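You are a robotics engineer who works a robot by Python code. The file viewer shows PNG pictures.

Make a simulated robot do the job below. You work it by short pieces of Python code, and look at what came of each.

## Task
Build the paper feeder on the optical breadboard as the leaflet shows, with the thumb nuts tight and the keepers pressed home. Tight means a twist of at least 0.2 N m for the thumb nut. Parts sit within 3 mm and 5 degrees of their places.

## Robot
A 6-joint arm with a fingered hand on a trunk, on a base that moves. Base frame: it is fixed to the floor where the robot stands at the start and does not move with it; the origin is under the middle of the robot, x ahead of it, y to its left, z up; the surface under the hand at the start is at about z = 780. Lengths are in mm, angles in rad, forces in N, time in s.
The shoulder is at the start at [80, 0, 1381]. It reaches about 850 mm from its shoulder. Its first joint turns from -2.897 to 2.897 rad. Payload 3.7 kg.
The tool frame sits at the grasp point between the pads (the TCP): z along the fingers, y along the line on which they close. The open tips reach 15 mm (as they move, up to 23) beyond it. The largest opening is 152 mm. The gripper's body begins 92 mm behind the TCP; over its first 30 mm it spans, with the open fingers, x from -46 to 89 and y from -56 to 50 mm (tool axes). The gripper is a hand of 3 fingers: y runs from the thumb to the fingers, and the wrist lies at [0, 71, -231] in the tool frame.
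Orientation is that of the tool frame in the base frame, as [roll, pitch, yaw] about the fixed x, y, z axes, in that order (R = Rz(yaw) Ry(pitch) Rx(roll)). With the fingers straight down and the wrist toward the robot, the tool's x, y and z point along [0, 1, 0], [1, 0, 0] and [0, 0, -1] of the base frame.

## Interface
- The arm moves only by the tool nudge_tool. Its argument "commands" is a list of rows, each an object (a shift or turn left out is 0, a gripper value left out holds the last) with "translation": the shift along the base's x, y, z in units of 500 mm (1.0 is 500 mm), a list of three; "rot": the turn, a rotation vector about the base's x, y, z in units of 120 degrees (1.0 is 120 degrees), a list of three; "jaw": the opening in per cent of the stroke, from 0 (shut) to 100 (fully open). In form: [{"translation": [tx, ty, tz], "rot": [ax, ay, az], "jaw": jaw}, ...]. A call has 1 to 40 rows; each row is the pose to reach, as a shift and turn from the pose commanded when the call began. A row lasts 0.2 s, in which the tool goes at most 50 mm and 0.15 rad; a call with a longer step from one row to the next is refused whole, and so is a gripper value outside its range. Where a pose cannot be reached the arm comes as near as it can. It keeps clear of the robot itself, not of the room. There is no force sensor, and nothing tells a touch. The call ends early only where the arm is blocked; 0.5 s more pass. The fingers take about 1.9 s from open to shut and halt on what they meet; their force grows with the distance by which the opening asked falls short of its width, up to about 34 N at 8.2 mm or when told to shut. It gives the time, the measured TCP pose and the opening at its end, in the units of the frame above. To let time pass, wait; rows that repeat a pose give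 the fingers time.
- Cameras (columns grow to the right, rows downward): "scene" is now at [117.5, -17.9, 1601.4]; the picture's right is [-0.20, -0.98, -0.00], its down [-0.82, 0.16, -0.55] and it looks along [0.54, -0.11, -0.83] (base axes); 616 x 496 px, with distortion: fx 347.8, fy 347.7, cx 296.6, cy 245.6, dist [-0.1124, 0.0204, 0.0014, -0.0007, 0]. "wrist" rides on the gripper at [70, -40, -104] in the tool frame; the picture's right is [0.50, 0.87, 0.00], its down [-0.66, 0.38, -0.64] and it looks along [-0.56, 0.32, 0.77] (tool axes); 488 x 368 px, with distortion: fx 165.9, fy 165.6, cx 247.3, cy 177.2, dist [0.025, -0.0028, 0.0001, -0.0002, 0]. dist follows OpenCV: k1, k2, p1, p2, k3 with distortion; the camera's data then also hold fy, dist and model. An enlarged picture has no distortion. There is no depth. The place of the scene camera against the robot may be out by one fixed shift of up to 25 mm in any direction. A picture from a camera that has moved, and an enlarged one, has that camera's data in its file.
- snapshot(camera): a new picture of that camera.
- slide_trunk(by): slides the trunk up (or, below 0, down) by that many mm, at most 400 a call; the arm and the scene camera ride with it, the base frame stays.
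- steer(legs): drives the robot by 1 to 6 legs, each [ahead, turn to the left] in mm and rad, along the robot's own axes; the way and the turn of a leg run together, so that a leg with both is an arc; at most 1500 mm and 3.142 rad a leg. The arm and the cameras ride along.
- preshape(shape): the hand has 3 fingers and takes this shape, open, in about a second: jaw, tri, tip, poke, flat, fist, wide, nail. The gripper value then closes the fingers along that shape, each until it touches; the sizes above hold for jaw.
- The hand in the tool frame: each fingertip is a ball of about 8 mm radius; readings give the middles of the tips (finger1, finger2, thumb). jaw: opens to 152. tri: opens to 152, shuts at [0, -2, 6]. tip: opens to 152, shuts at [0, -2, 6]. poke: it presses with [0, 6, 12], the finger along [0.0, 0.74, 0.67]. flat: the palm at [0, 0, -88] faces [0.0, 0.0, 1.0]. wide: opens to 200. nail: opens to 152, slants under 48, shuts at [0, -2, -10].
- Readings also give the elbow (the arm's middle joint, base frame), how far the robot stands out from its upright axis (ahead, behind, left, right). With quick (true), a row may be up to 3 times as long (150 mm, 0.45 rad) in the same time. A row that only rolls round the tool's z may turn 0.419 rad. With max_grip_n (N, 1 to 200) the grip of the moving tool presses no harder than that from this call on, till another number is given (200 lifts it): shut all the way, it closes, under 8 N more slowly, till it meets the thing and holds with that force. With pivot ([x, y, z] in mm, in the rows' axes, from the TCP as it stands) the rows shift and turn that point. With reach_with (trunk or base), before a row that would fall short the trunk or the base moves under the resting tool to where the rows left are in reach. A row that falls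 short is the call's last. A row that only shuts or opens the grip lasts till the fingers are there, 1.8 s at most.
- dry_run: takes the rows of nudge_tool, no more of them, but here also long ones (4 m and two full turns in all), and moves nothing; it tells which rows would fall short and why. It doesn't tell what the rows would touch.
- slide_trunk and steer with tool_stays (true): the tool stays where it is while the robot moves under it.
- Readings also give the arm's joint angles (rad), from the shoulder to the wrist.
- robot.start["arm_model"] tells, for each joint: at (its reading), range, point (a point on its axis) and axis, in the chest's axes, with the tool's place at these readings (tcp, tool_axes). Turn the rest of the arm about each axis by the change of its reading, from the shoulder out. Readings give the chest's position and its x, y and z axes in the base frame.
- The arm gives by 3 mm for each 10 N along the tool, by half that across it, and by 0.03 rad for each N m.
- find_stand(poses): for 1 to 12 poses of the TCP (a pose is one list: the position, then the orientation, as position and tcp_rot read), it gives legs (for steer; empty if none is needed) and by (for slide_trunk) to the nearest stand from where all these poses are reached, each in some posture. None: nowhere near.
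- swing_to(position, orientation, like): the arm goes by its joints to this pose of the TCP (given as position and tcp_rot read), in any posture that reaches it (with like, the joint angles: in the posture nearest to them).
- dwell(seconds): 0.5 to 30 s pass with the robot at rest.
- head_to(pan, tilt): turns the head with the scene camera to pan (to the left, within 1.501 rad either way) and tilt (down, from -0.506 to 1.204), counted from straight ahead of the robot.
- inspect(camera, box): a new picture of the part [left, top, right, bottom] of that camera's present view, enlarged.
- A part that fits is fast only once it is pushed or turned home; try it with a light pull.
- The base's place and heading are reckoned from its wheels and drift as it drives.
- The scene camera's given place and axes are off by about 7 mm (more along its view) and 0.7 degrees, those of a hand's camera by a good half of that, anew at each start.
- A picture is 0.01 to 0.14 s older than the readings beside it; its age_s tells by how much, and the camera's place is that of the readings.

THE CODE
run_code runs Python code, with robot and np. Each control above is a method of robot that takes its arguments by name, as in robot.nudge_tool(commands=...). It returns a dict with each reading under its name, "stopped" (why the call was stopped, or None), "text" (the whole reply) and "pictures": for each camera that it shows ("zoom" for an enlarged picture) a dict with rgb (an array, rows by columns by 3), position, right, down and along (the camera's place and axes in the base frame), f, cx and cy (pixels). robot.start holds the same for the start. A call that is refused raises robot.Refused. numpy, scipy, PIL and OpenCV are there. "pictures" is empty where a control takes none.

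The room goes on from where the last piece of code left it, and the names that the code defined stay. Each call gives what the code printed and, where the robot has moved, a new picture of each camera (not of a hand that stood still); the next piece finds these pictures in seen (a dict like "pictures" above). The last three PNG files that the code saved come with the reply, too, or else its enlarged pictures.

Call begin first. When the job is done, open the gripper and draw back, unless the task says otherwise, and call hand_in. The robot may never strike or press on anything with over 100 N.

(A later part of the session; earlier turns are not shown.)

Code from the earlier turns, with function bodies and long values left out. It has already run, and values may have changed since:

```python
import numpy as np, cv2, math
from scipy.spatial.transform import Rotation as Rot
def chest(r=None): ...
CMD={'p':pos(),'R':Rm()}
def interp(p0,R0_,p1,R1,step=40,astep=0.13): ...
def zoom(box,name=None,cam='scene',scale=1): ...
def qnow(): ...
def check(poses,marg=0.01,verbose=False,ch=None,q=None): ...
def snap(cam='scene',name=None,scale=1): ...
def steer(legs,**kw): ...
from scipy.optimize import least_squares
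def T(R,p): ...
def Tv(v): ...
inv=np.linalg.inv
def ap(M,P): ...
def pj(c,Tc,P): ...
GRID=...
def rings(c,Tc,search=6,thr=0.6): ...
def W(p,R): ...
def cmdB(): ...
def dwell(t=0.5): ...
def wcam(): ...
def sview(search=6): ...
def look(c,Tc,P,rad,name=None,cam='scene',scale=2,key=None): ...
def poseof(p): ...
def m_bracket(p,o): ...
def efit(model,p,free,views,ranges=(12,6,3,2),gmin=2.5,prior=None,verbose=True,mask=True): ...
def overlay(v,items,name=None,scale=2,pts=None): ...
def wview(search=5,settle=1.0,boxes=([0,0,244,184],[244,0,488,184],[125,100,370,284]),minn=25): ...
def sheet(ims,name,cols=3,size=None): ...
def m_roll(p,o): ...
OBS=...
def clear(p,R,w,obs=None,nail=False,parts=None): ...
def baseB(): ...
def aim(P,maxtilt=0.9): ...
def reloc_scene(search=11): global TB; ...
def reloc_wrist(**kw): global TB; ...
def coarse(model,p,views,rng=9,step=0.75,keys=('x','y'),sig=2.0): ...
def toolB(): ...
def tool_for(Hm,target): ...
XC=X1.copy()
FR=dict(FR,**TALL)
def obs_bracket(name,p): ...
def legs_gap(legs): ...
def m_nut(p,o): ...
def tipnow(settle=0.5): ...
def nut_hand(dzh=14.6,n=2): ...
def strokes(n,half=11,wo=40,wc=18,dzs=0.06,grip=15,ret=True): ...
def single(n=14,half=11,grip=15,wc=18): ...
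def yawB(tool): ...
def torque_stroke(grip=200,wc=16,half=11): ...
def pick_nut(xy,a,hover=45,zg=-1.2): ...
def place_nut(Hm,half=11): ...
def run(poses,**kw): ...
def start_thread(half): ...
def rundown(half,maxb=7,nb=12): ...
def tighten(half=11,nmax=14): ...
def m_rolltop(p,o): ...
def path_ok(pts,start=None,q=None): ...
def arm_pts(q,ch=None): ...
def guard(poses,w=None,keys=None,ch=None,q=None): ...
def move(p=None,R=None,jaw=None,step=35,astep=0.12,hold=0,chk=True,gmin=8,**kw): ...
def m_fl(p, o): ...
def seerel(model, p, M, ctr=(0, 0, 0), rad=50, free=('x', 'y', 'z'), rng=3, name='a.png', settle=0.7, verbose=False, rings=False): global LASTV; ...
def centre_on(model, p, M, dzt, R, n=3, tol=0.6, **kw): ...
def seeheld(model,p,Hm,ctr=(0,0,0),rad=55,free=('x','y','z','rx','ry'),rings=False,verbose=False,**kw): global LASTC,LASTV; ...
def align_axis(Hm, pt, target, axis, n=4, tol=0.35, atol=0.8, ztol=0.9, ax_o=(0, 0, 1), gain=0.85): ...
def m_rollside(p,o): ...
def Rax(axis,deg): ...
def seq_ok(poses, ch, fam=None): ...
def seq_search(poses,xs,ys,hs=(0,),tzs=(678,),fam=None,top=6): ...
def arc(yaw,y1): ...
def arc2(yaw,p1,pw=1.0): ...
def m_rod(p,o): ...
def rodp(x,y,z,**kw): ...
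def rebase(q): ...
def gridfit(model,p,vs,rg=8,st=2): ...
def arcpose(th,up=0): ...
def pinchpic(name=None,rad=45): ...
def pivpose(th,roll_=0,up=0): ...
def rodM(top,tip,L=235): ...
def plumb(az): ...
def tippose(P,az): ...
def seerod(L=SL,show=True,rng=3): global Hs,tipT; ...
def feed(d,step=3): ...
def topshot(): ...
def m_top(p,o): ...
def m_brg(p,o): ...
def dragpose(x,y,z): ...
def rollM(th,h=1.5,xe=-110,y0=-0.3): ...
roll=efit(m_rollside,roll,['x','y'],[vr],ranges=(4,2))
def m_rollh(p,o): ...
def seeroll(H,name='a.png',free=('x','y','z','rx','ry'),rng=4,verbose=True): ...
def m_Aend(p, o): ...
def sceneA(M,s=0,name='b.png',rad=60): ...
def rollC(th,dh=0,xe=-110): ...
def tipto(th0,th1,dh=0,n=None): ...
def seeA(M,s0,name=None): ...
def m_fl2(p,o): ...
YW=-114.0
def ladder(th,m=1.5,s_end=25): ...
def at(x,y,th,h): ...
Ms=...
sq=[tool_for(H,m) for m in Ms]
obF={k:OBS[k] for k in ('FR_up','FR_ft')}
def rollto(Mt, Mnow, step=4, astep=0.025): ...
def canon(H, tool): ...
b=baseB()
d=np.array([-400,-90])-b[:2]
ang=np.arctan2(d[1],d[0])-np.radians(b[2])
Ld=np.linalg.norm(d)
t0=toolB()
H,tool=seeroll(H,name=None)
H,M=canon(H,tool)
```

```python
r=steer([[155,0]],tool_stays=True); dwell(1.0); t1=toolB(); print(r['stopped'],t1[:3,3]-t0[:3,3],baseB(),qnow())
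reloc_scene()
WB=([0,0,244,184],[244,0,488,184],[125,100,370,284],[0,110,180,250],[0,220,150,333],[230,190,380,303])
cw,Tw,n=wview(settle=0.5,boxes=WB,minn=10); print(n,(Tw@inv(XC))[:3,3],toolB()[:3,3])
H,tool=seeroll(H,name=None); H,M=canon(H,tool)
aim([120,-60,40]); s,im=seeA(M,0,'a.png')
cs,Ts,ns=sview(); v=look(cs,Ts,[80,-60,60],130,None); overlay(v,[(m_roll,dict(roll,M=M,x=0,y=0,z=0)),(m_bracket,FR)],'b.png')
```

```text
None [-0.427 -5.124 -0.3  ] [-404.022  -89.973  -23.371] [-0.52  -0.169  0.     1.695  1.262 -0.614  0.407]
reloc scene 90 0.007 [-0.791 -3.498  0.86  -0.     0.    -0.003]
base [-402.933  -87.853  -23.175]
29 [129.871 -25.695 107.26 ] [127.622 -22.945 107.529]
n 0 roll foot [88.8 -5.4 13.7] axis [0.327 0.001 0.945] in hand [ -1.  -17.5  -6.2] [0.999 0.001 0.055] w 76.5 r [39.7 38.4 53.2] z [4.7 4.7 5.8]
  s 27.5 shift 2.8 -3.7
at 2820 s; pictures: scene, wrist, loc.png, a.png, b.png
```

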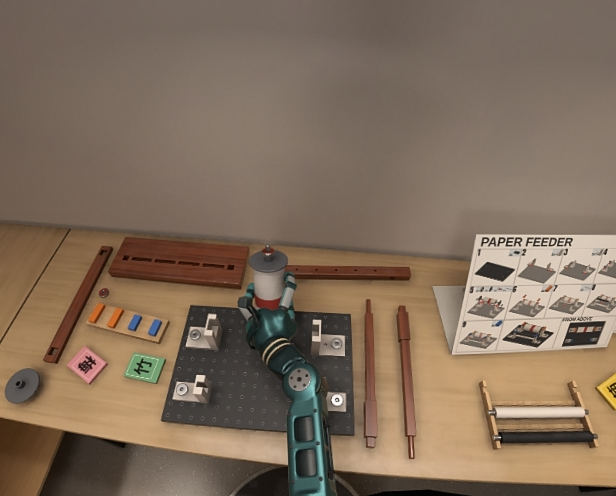

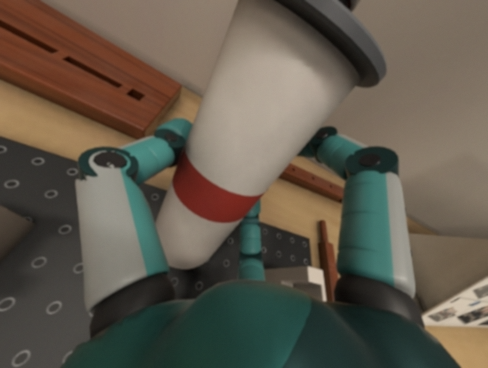

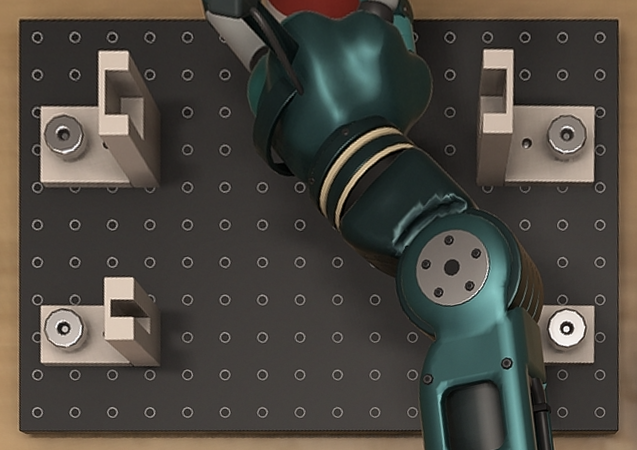

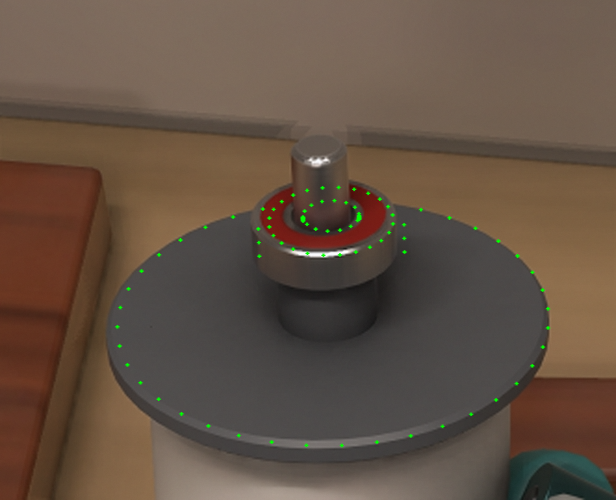

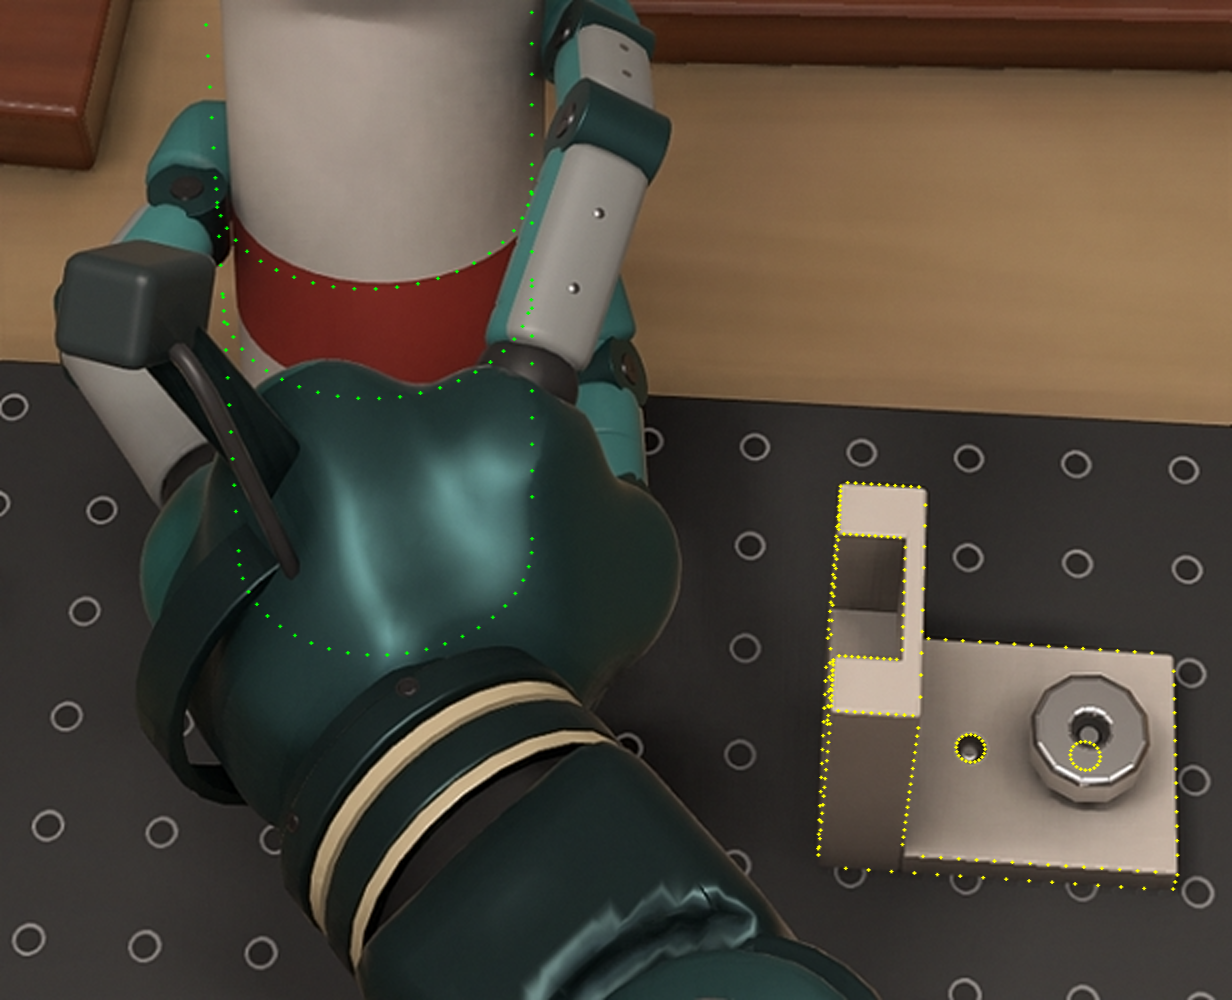

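```python
_wv=wview
def wview(search=5,settle=1.0,boxes=None,minn=14):
    c,Tc,n=_wv(search=search,settle=settle,minn=minn) if boxes is None else _wv(search=search,settle=settle,boxes=boxes,minn=minn)
    if n<30 and boxes is None:
        c2,T2,n2=_wv(search=search,settle=0,boxes=WB,minn=minn)
        if n2>n: return c2,T2,n2
    return c,Tc,n
FR=efit(m_bracket,FR,['x','y','yaw'],[v],ranges=(3,2)); obs_bracket('FR',FR)
print(ap(poseof(FR),[[39.5,-24.85,0],[57.1,-24.85,0],[39.5,24.85,0],[57.1,24.85,0]]))
reloc_wrist(settle=0)
H,tool=seeroll(H,name=None); H,M=canon(H,tool)
print([min(v_[0] for v_ in clear(*tool_for(H,at(131,y,26,3)),[62,62,92],obF).values()) for y in range(-30,-120,-15)])
for tgt in (at(131,-25,24,3),at(131,-55,26,3)):
    rollto(tgt,M,step=4); H,tool=seeroll(H,name=None); H,M=canon(H,tool)
cs,Ts,ns=sview(); v=look(cs,Ts,[110,-70,80],120,None); overlay(v,[(m_roll,dict(roll,M=M,x=0,y=0,z=0)),(m_bracket,FR)],'b.png')
```

```text
fit n [242] med 0.29 x=49.90(0.05) y=-162.70(0.03) yaw=89.54(0.07)
[[  75.065 -123.401    0.   ]
 [  75.207 -105.801    0.   ]
 [  25.367 -123.002    0.   ]
 [  25.508 -105.403    0.   ]]
reloc wrist 27 [-2.064  2.624  0.269] -0.001
n 29 roll foot [90.9 -8.1 13.5] axis [0.329 0.    0.944] in hand [ -1.  -17.5  -6.2] [0.999 0.001 0.054] w 76.5 r [39.7 38.4 53.2] z [4.7 4.7 5.8]
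[31.3, 21.0, 14.4, 13.9, 15.0, 15.1]
n 16 roll foot [131.  -26.3  15.9] axis [0.404 0.005 0.915] in hand [ -1.  -17.5  -6.2] [ 0.998 -0.     0.056] w 76.5 r [38.6 38.4 53.2] z [4.5 4.7 5.8]
n 0 roll foot [130.4 -52.9  17.8] axis [ 0.44  -0.     0.898] in hand [ -1.1 -17.6  -6.2] [0.998 0.001 0.055] w 76.4 r [38.6 38.4 53.2] z [4.5 4.7 5.8]
at 2826 s; pictures: scene, wrist, b.png
```

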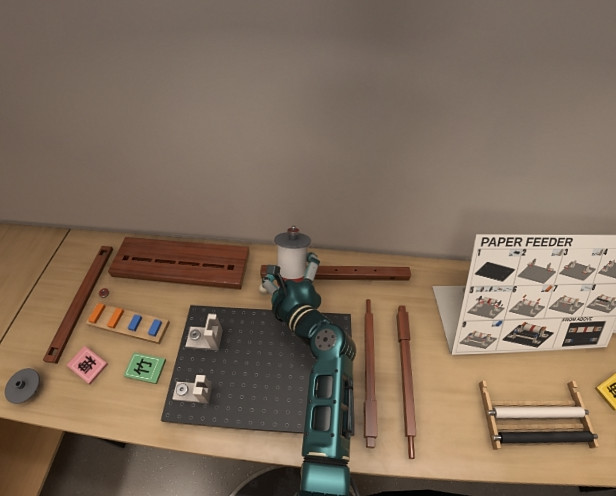

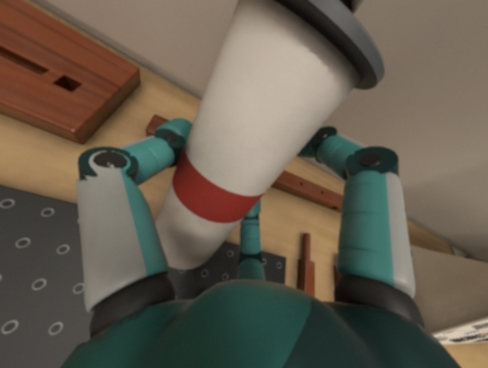

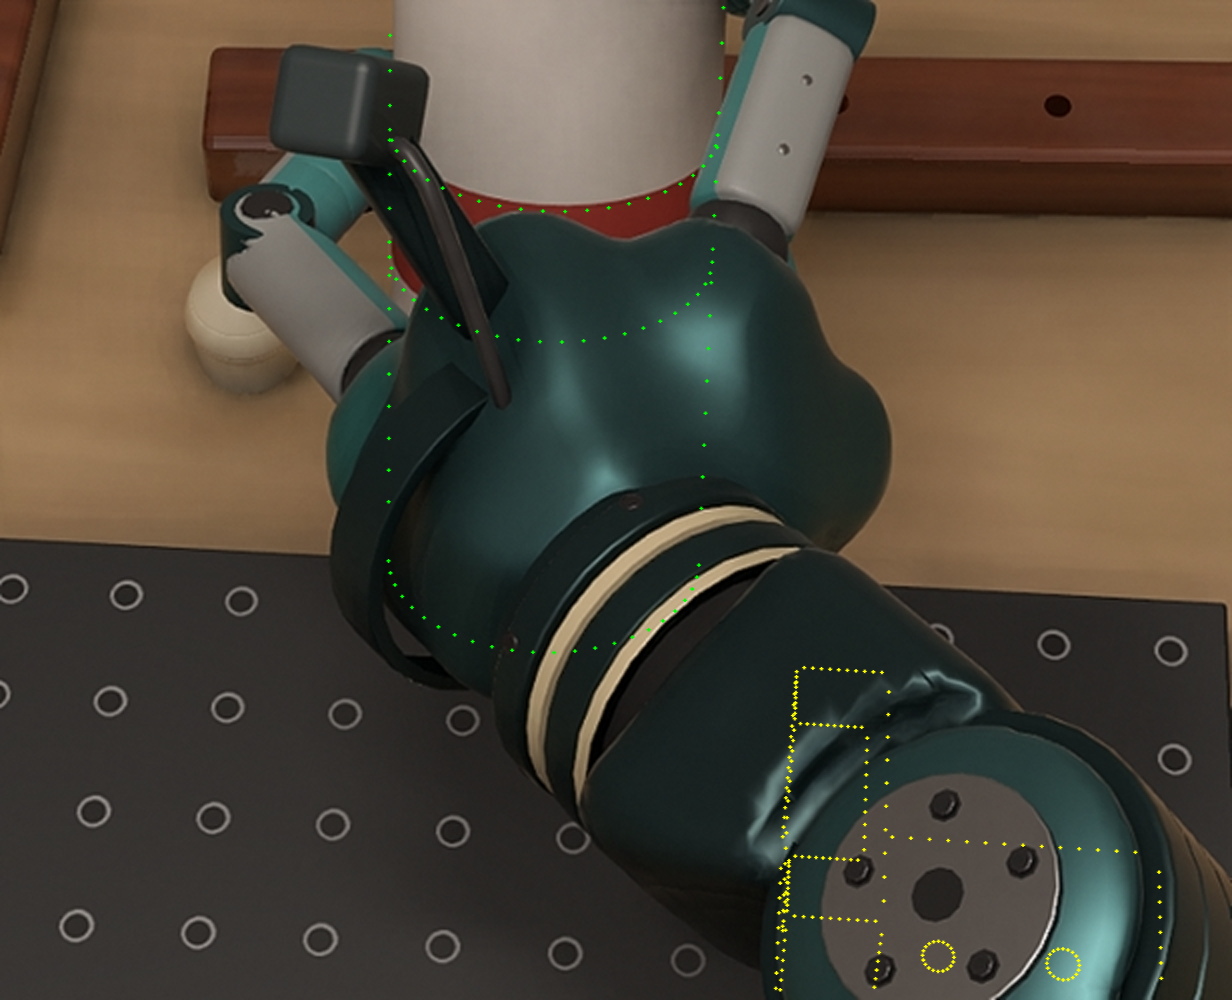

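```python
def wview2(settle=0.6,boxes=WB,search=6):
    if settle: dwell(settle)
    c=snap('wrist'); T0=wcam(); Tc=T0.copy(); uv=pj(c,Tc,GRID)
    zs=[zoom(b,None,'wrist') for b in boxes if ((uv[:,0]>b[0])&(uv[:,0]<b[2])&(uv[:,1]>b[1])&(uv[:,1]<b[3])).sum()>=2]
    n=0
    for it in range(3):
        obs=[(z,)+rings(z,Tc,search if it==0 else 3,thr=0.62) for z in zs]; obs=[o for o in obs if len(o[1])]
        n=len({tuple(p) for o in obs for p in o[1]})
        if n<3: return c,T0,0
        f=lambda v: np.r_[np.concatenate([((pj(z,T0@Tv(v),P)-u)/z['f']*300).ravel() for z,P,u in obs]),v[:3]/3*0.1,v[3:]/0.003*0.1]
        s=least_squares(f,np.zeros(6),loss='soft_l1',f_scale=0.2,x_scale=[1,1,1,.003,.003,.003]); Tc=T0@Tv(s.x)
    global RINGRES; RINGRES=float(np.median(np.abs(s.fun[:-6])))
    return c,Tc,n
def seeroll(H,name=None,free=('x','y','z','rx','ry'),rng=4,verbose=True):
    cw,Tw,n=wview2(); tool=Tw@inv(XC); M=tool@H
    v=look(cw,Tw,ap(M,[0,0,85]),85,None,'wrist'); q=dict(roll,M=M,x=0,y=0,z=0,rx=0,ry=0,yaw=0)
    q=efit(m_rollh,coarse(m_rollh,q,[v],rng),list(free),[v],ranges=(8,4,2),verbose=False)
    if name: overlay(v,[(m_rollh,q)],name)
    M=poseof(q); H2=inv(tool)@M
    global LASTC; LASTC=(cw,Tw)
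    if verbose: print('n',n,'dtool',np.round(tool[:3,3]-toolB()[:3,3],1),'foot',np.round(M[:3,3],1),'axis',np.round(M[:3,2],3),'tilt',round(np.degrees(np.arccos(M[2,2])),1),'in hand',np.round(ap(H2,[0,0,100]),1),np.round(H2[2,2],3))
    return H2,tool
H,tool=seeroll(H); H,M=canon(H,tool); print(RINGRES)
YW=-114.6; XW=75.15
for tgt in (at(131,-85,26,3),at(131,YW,26,3),at(116,YW,28,2.5)):
    rollto(tgt,M,step=4); H,tool=seeroll(H); H,M=canon(H,tool)
aim([150,-114,40]); cs,Ts,ns=sview(); print(ns); v=look(cs,Ts,[150,-114,110],125,None); overlay(v,[(m_roll,dict(roll,M=M,x=0,y=0,z=0)),(m_bracket,FR)],'b.png')
cw,Tw=LASTC; v=look(cw,Tw,[95,-114,25],70,None,'wrist'); overlay(v,[(m_roll,dict(roll,M=M,x=0,y=0,z=0)),(m_bracket,FR)],'a.png')
```

```text
n 9 dtool [ 0.7 -0.5  0.6] foot [131.1 -53.3  18.4] axis [ 0.438 -0.001  0.899] tilt 26.0 in hand [ -1.  -17.6  -6.3] 0.055
0.038157604120508726
n 7 dtool [ 0.2 -0.6 -1. ] foot [130.  -86.   17.2] axis [ 0.442 -0.002  0.897] tilt 26.2 in hand [ -1.1 -17.6  -6.3] 0.057
n 8 dtool [ 1.7 -0.5 -0.6] foot [ 131.8 -113.7   16.9] axis [ 0.442 -0.003  0.897] tilt 26.2 in hand [ -1.1 -17.6  -6.3] 0.059
n 8 dtool [ 0.4 -0.3 -1.7] foot [ 116.  -115.6   18.5] axis [0.464 0.006 0.886] tilt 27.7 in hand [ -1.2 -17.6  -6.3] 0.057
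120
at 2836 s; pictures: scene, wrist, b.png, a.png
```

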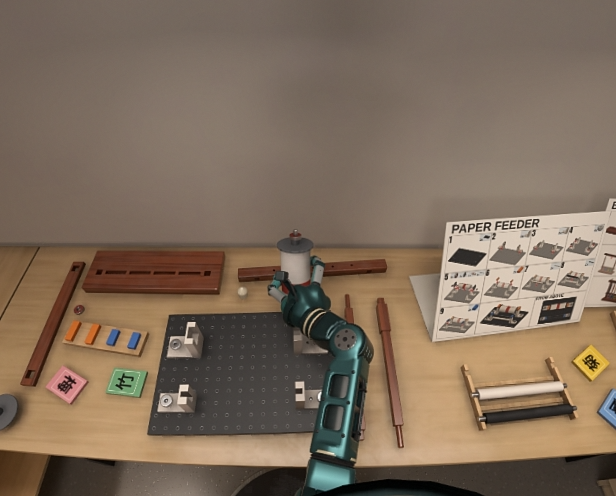

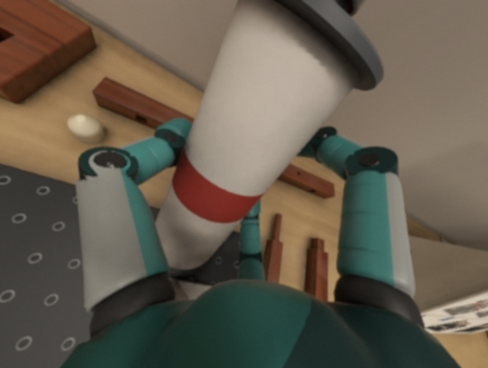

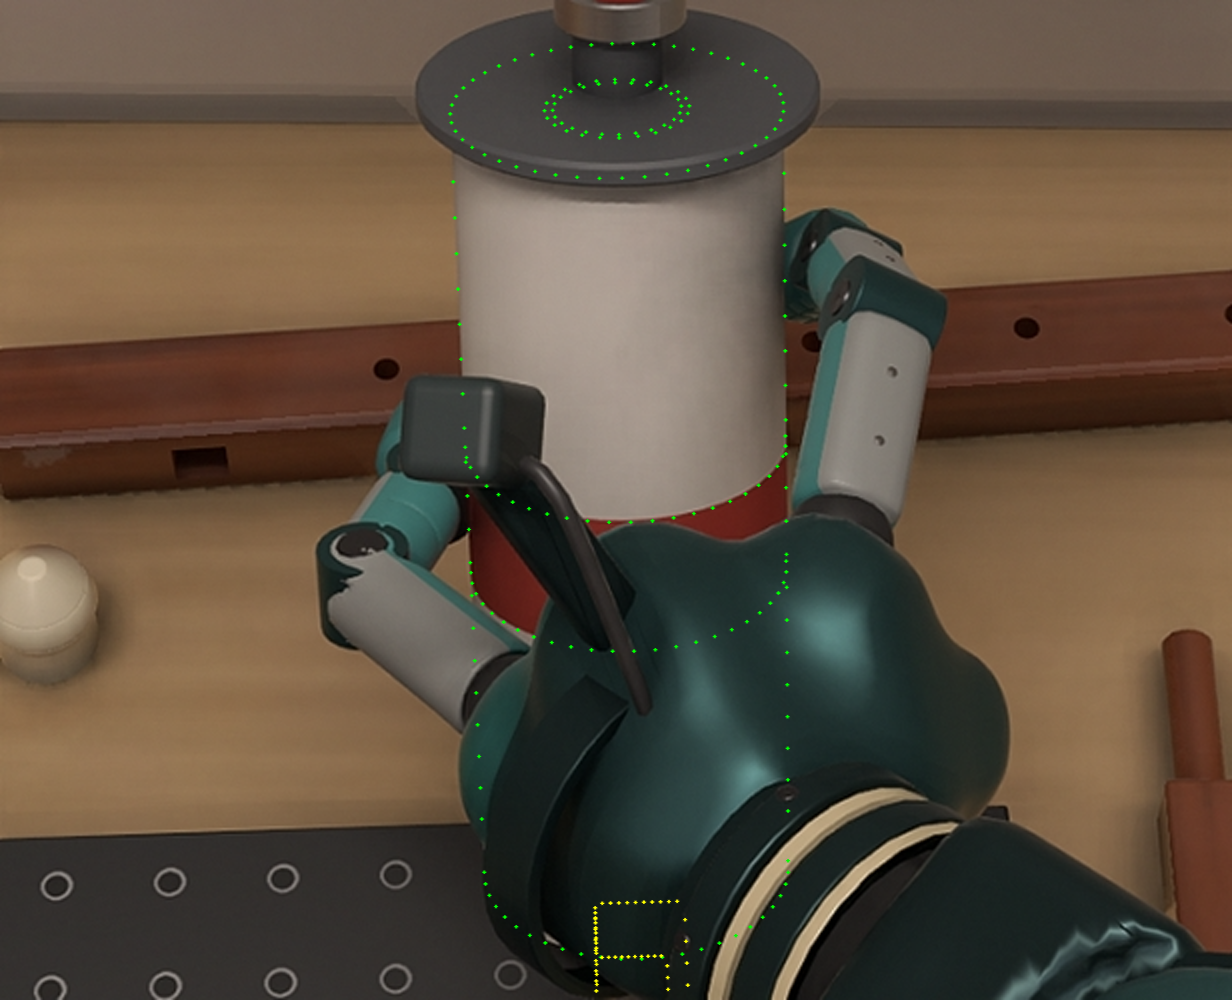

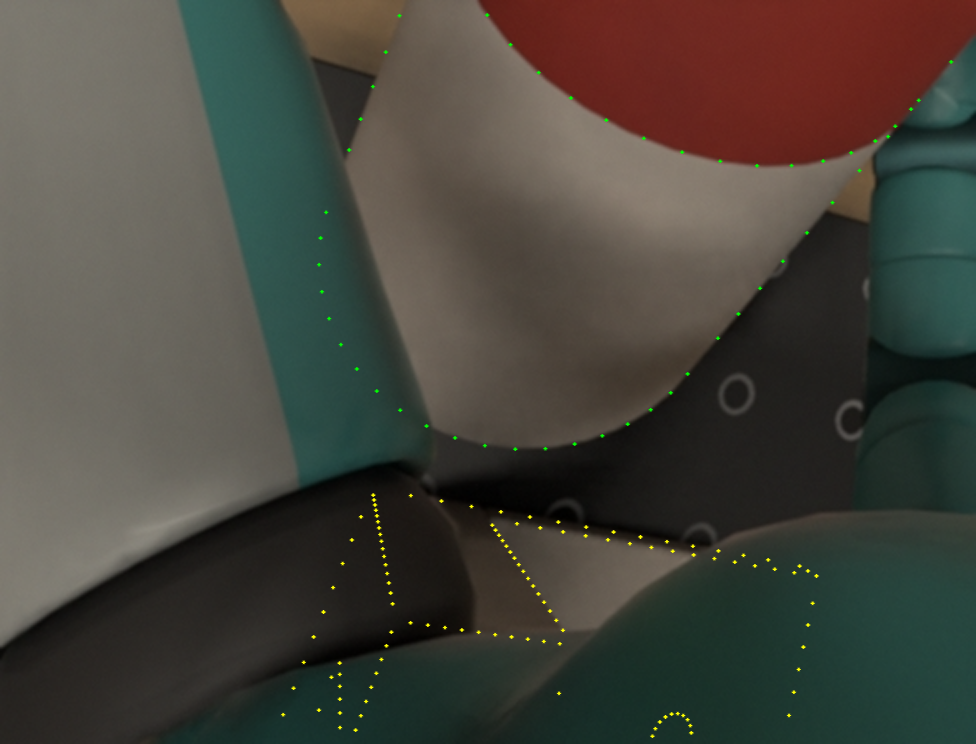

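```python
def ladder(th,m=1.4,s=29.5):
    t=np.radians(th); c_,s_=np.cos(t),np.sin(t); zb=33*s_+m+max(0,th-66)*0.55
    d=33*c_+m
    if th>45: d=max(d,5*c_+(s-(zb-5*s_)*c_)/s_ if th<56 else 0,s*s_-3.9*c_)
    return T(Rax([0,1,0],th),[XW+d,YW,zb])
def spred(M):
    t=np.arccos(M[2,2]); c_,s_=np.cos(t),np.sin(t); d=M[0,3]-XW; zb=M[2,3]
    dl=np.linspace(-8.9,8.9,90); s=np.minimum((zb+(dl-4.6)*s_)/max(c_,1e-3),(d-(dl+4.6)*c_)/s_).max()
    return 'floor gap %.1f wall gap %.1f max slide %.1f'%(zb-33*s_,d-33*c_,s)
def Apic(M,name=None,rad=45):
    cs,Ts,ns=sview(); v=look(cs,Ts,ap(M,[0,0,198]),rad,name); return v['rgb']
ims=[]
for t in (30,34,38,42):
    rollto(ladder(t),M,step=2,astep=0.015); H,tool=seeroll(H); H,M=canon(H,tool); print('   ',spred(M)); ims.append(Apic(M))
sheet(ims,'b.png',2)
cw,Tw=LASTC; v=look(cw,Tw,[90,-114,25],60,None,'wrist'); overlay(v,[(m_roll,dict(roll,M=M,x=0,y=0,z=0)),(m_bracket,FR)],'a.png')
```

```text
n 9 dtool [-0.6 -0.6 -0.4] foot [ 105.2 -114.6   17.4] axis [ 0.503 -0.003  0.864] tilt 30.2 in hand [ -1.2 -17.6  -6.3] 0.059
    floor gap 0.8 wall gap 1.5 max slide 22.6
n 9 dtool [ 1.  -0.8  0.4] foot [ 104.5 -113.9   20.2] axis [ 0.557 -0.     0.831] tilt 33.8 in hand [ -1.2 -17.6  -6.2] 0.058
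    floor gap 1.8 wall gap 1.9 max slide 27.2
n 9 dtool [ 0.4 -0.3 -1.3] foot [ 102.  -114.1   21.7] axis [ 0.62  -0.003  0.785] tilt 38.3 in hand [ -1.2 -17.6  -6.3] 0.06
    floor gap 1.2 wall gap 0.9 max slide 29.1
n 12 dtool [ 1.  -0.2 -0.8] foot [ 100.4 -114.9   23. ] axis [0.665 0.004 0.747] tilt 41.7 in hand [ -1.2 -17.6  -6.3] 0.059
    floor gap 1.1 wall gap 0.6 max slide 29.4
at 2845 s; pictures: scene, wrist, b.png, a.png
```

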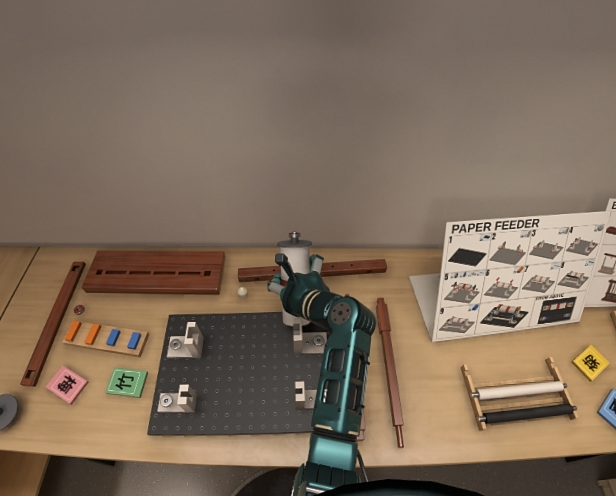

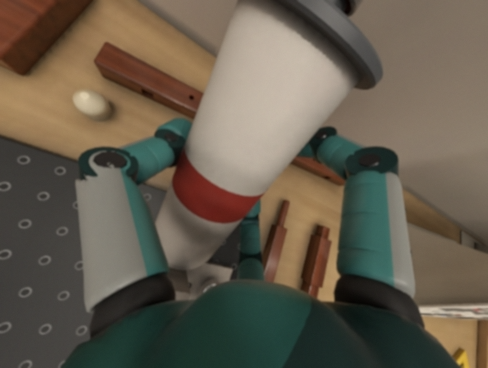

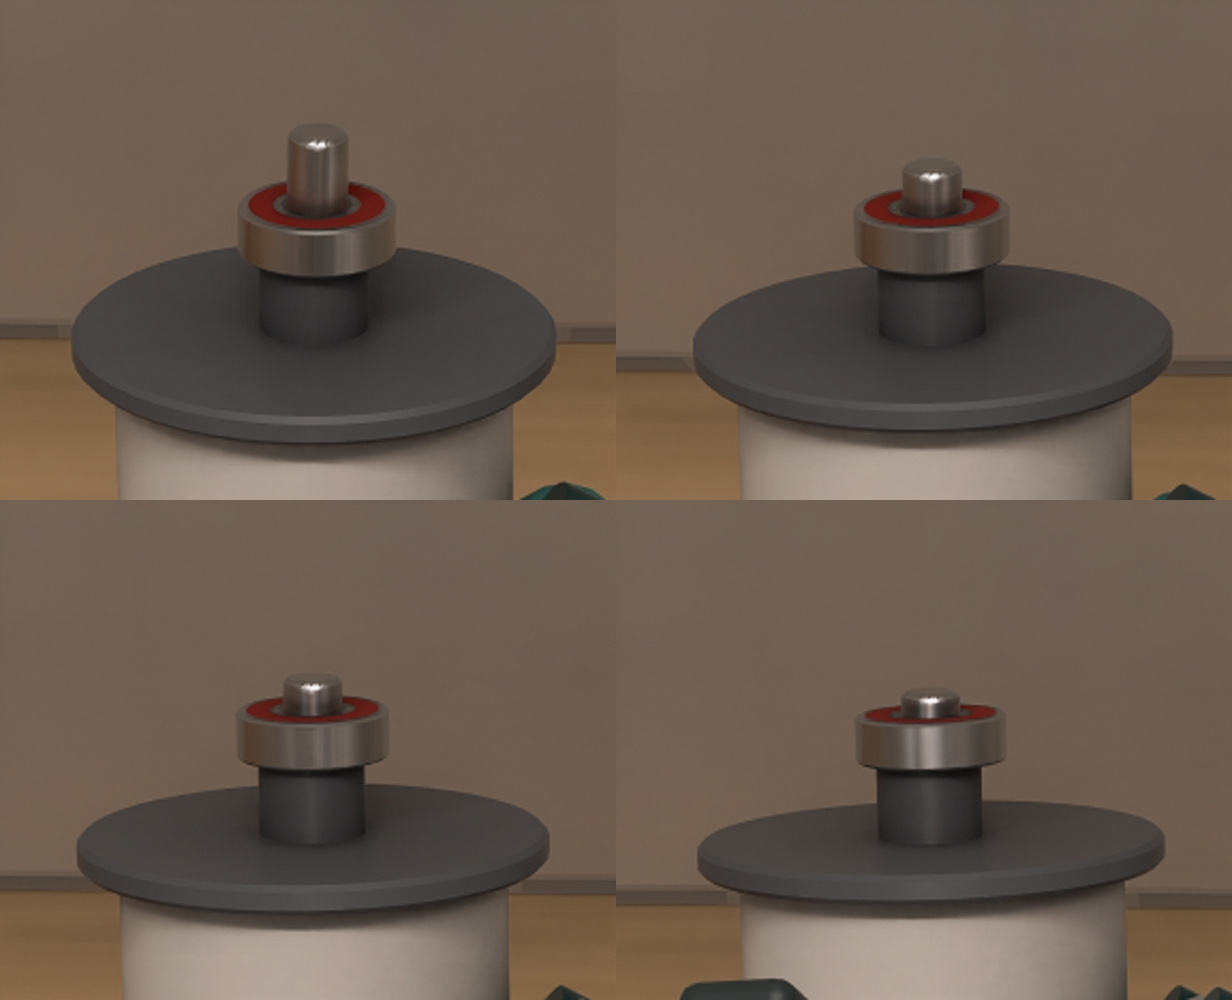

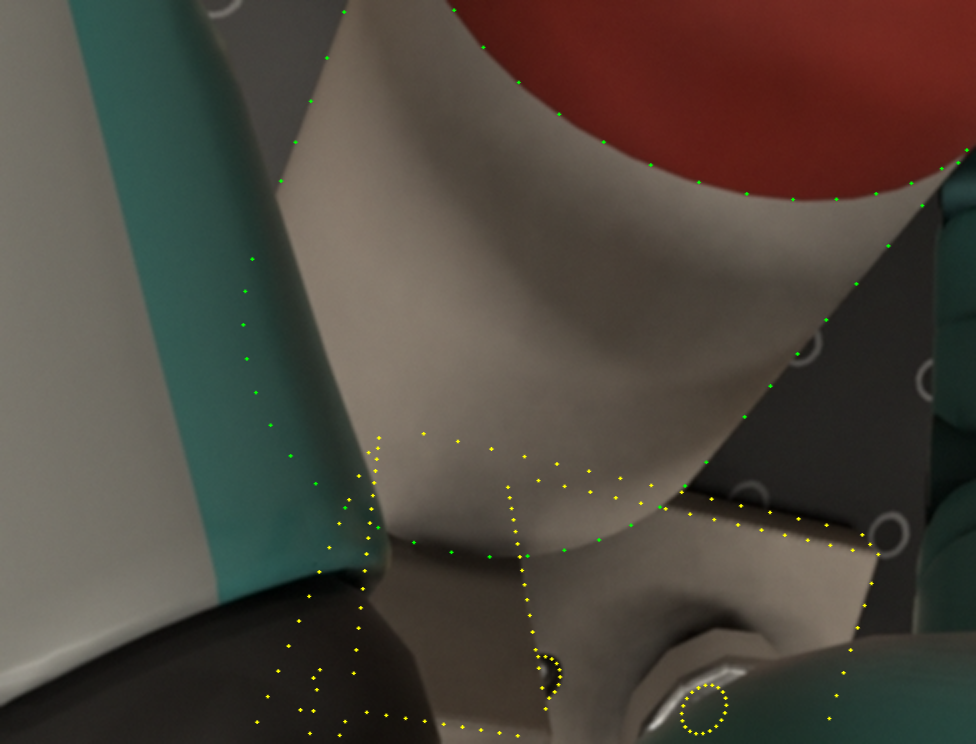

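```python
ims=[]
for t in (46,50,55,60):
    rollto(ladder(t,m=1.3,s=28),M,step=2,astep=0.015); H,tool=seeroll(H); H,M=canon(H,tool); print('   ',spred(M)); ims.append(Apic(M))
sheet(ims,'b.png',2)
cw,Tw=LASTC; v=look(cw,Tw,[90,-114,25],60,None,'wrist'); overlay(v,[(m_roll,dict(roll,M=M,x=0,y=0,z=0)),(m_bracket,FR)],'a.png')
cs,Ts,ns=sview(); v=look(cs,Ts,[85,-114,30],55,None); overlay(v,[(m_roll,dict(roll,M=M,x=0,y=0,z=0)),(m_bracket,FR)],'c.png')
```

```text
n 14 dtool [ 1.   0.3 -1.3] foot [  98.8 -115.7   25.8] axis [0.725 0.    0.689] tilt 46.5 in hand [ -1.2 -17.6  -6.3] 0.062
    floor gap 1.9 wall gap 1.0 max slide 30.3
n 13 dtool [0.3 0.4 0.4] foot [  97.9 -113.6   26.7] axis [ 0.764 -0.003  0.645] tilt 49.9 in hand [ -1.2 -17.6  -6.3] 0.06
    floor gap 1.5 wall gap 1.5 max slide 30.0
n 15 dtool [ 0.9 -0.5 -0.4] foot [  96.3 -115.5   27. ] axis [0.816 0.004 0.578] tilt 54.7 in hand [ -1.2 -17.6  -6.4] 0.059
    floor gap 0.0 wall gap 2.1 max slide 28.4
n 19 dtool [-0.7 -1.4 -0.9] foot [  97.6 -113.6   29.1] axis [ 0.861 -0.003  0.508] tilt 59.4 in hand [ -1.3 -17.6  -6.3] 0.048
    floor gap 0.7 wall gap 5.6 max slide 28.6
at 2855 s; pictures: scene, wrist, b.png, a.png, c.png
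```

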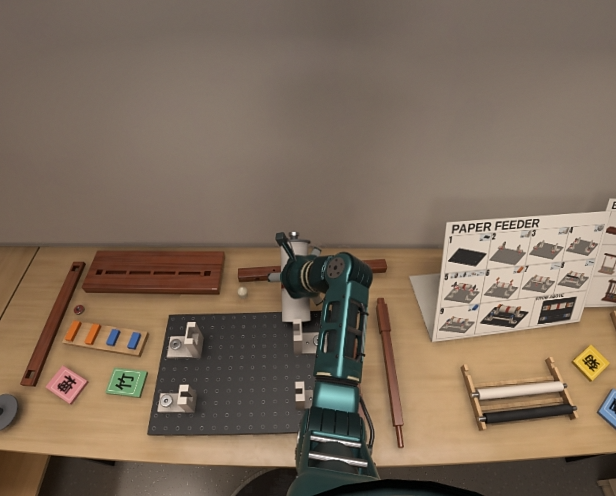

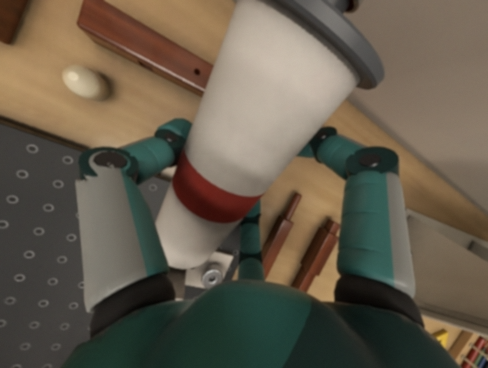

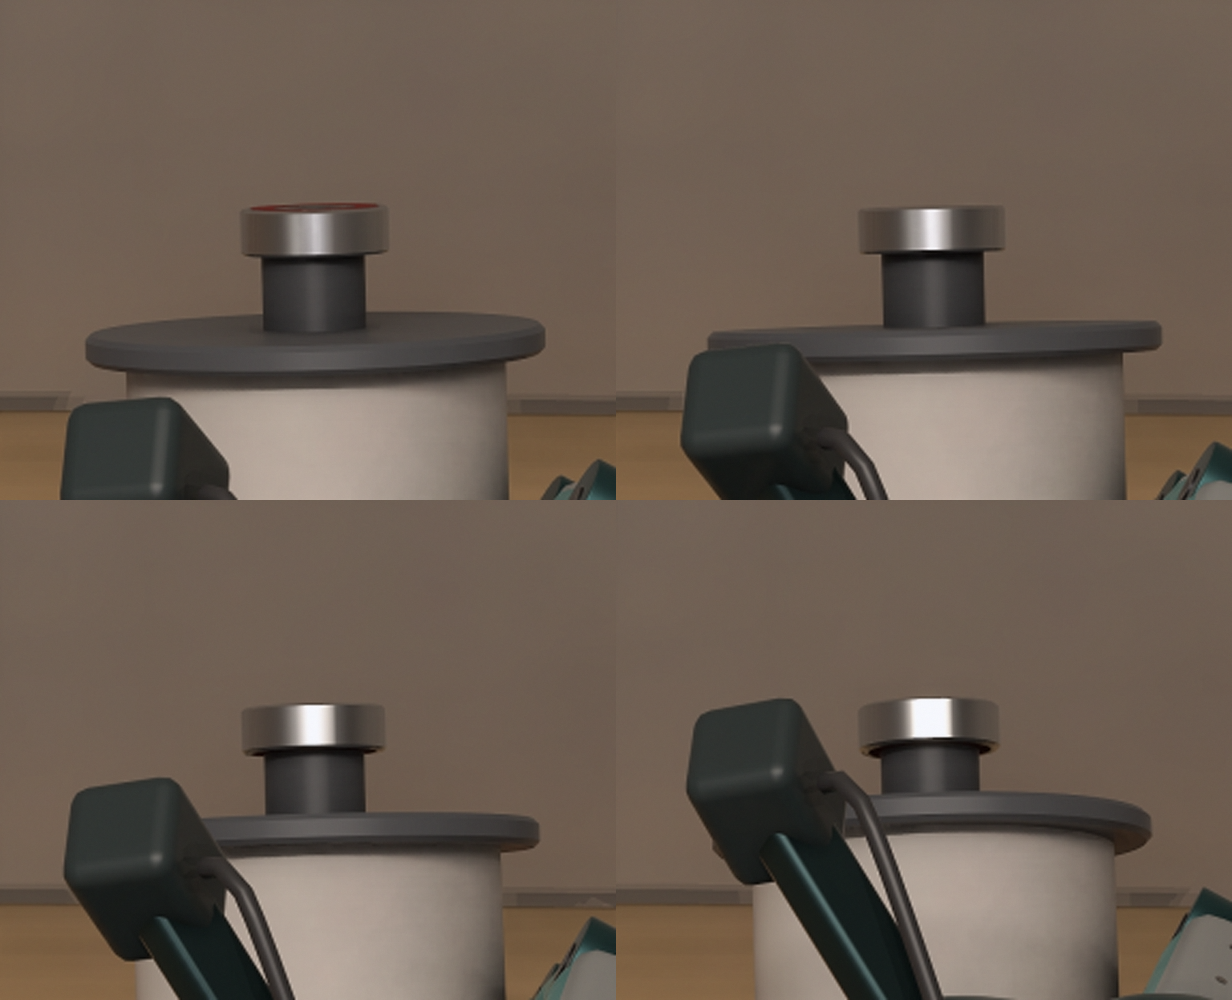

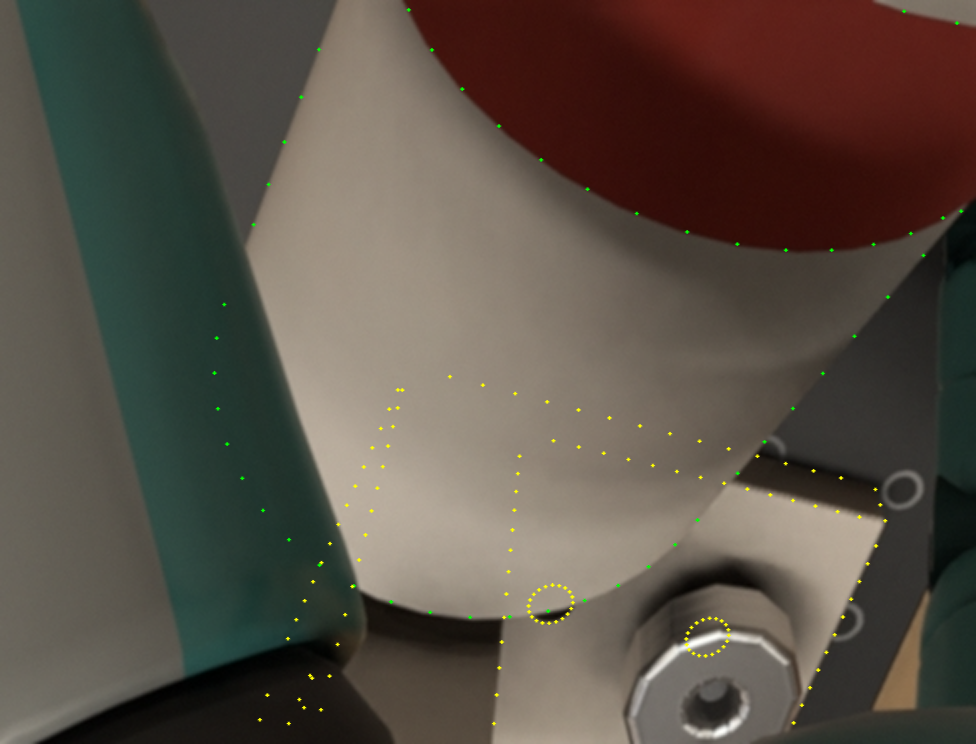

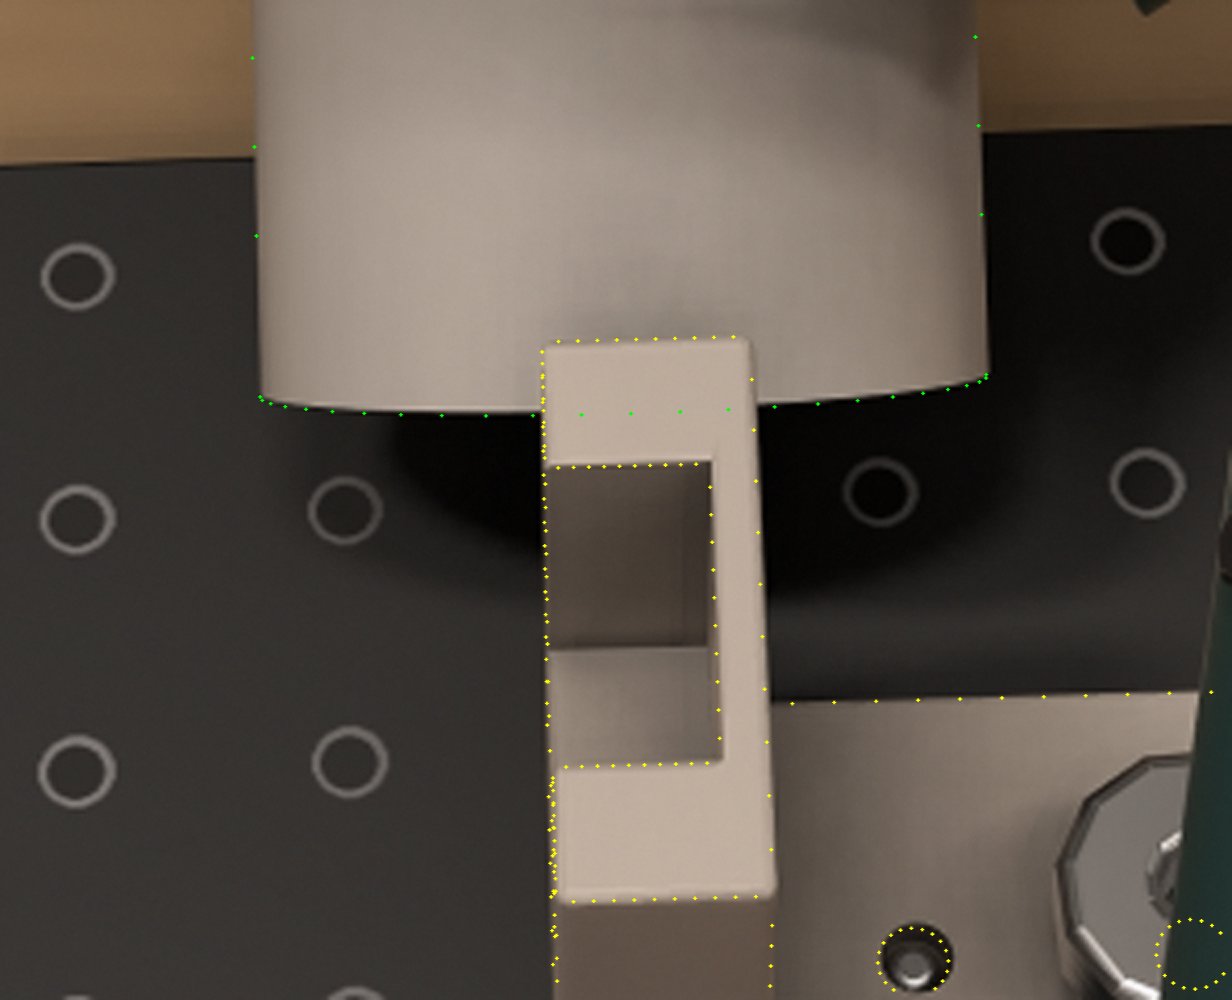

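```python
def ladder2(th,s=29.3):
    t=np.radians(th); return T(Rax([0,1,0],th),[XW+s*np.sin(t)-3.9*np.cos(t),YW,33*np.sin(t)+2.5+0.7*max(0,th-62)])
ims=[]
for t in (66,73,80,88):
    rollto(ladder2(t),M,step=2,astep=0.02); H,tool=seeroll(H); H,M=canon(H,tool); print('   ',spred(M))
    cw,Tw=LASTC; ims.append(zoom([240,0,400,110],None,'wrist')['rgb'])
sheet(ims,'a.png',2)
cs,Ts,ns=sview(); v=look(cs,Ts,[85,-114,50],55,None); overlay(v,[(m_roll,dict(roll,M=M,x=0,y=0,z=0)),(m_bracket,FR)],'c.png')
```

```text
n 22 dtool [-0.3 -1.5 -0.9] foot [ 100.  -114.5   36.2] axis [0.916 0.    0.402] tilt 66.3 in hand [ -1.3 -17.6  -6.2] 0.052
    floor gap 6.0 wall gap 11.5 max slide 29.0
n 33 dtool [ 0.3 -0.2  0.2] foot [ 101.6 -115.9   42.8] axis [ 0.958 -0.002  0.288] tilt 73.2 in hand [ -1.4 -17.6  -6.2] 0.053
    floor gap 11.2 wall gap 16.9 max slide 28.9
n 40 dtool [ 0.7  0.8 -0.6] foot [ 103.2 -114.1   47. ] axis [ 0.984 -0.003  0.18 ] tilt 79.6 in hand [ -1.2 -17.6  -6.3] 0.052
    floor gap 14.5 wall gap 22.1 max slide 29.3
n 32 dtool [ 0.5  0.5 -0.2] foot [ 104.2 -113.7   52.7] axis [0.999 0.006 0.032] tilt 88.1 in hand [ -1.2 -17.6  -6.2] 0.052
    floor gap 19.7 wall gap 28.0 max slide 29.2
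at 2865 s; pictures: scene, wrist, a.png, c.png
```

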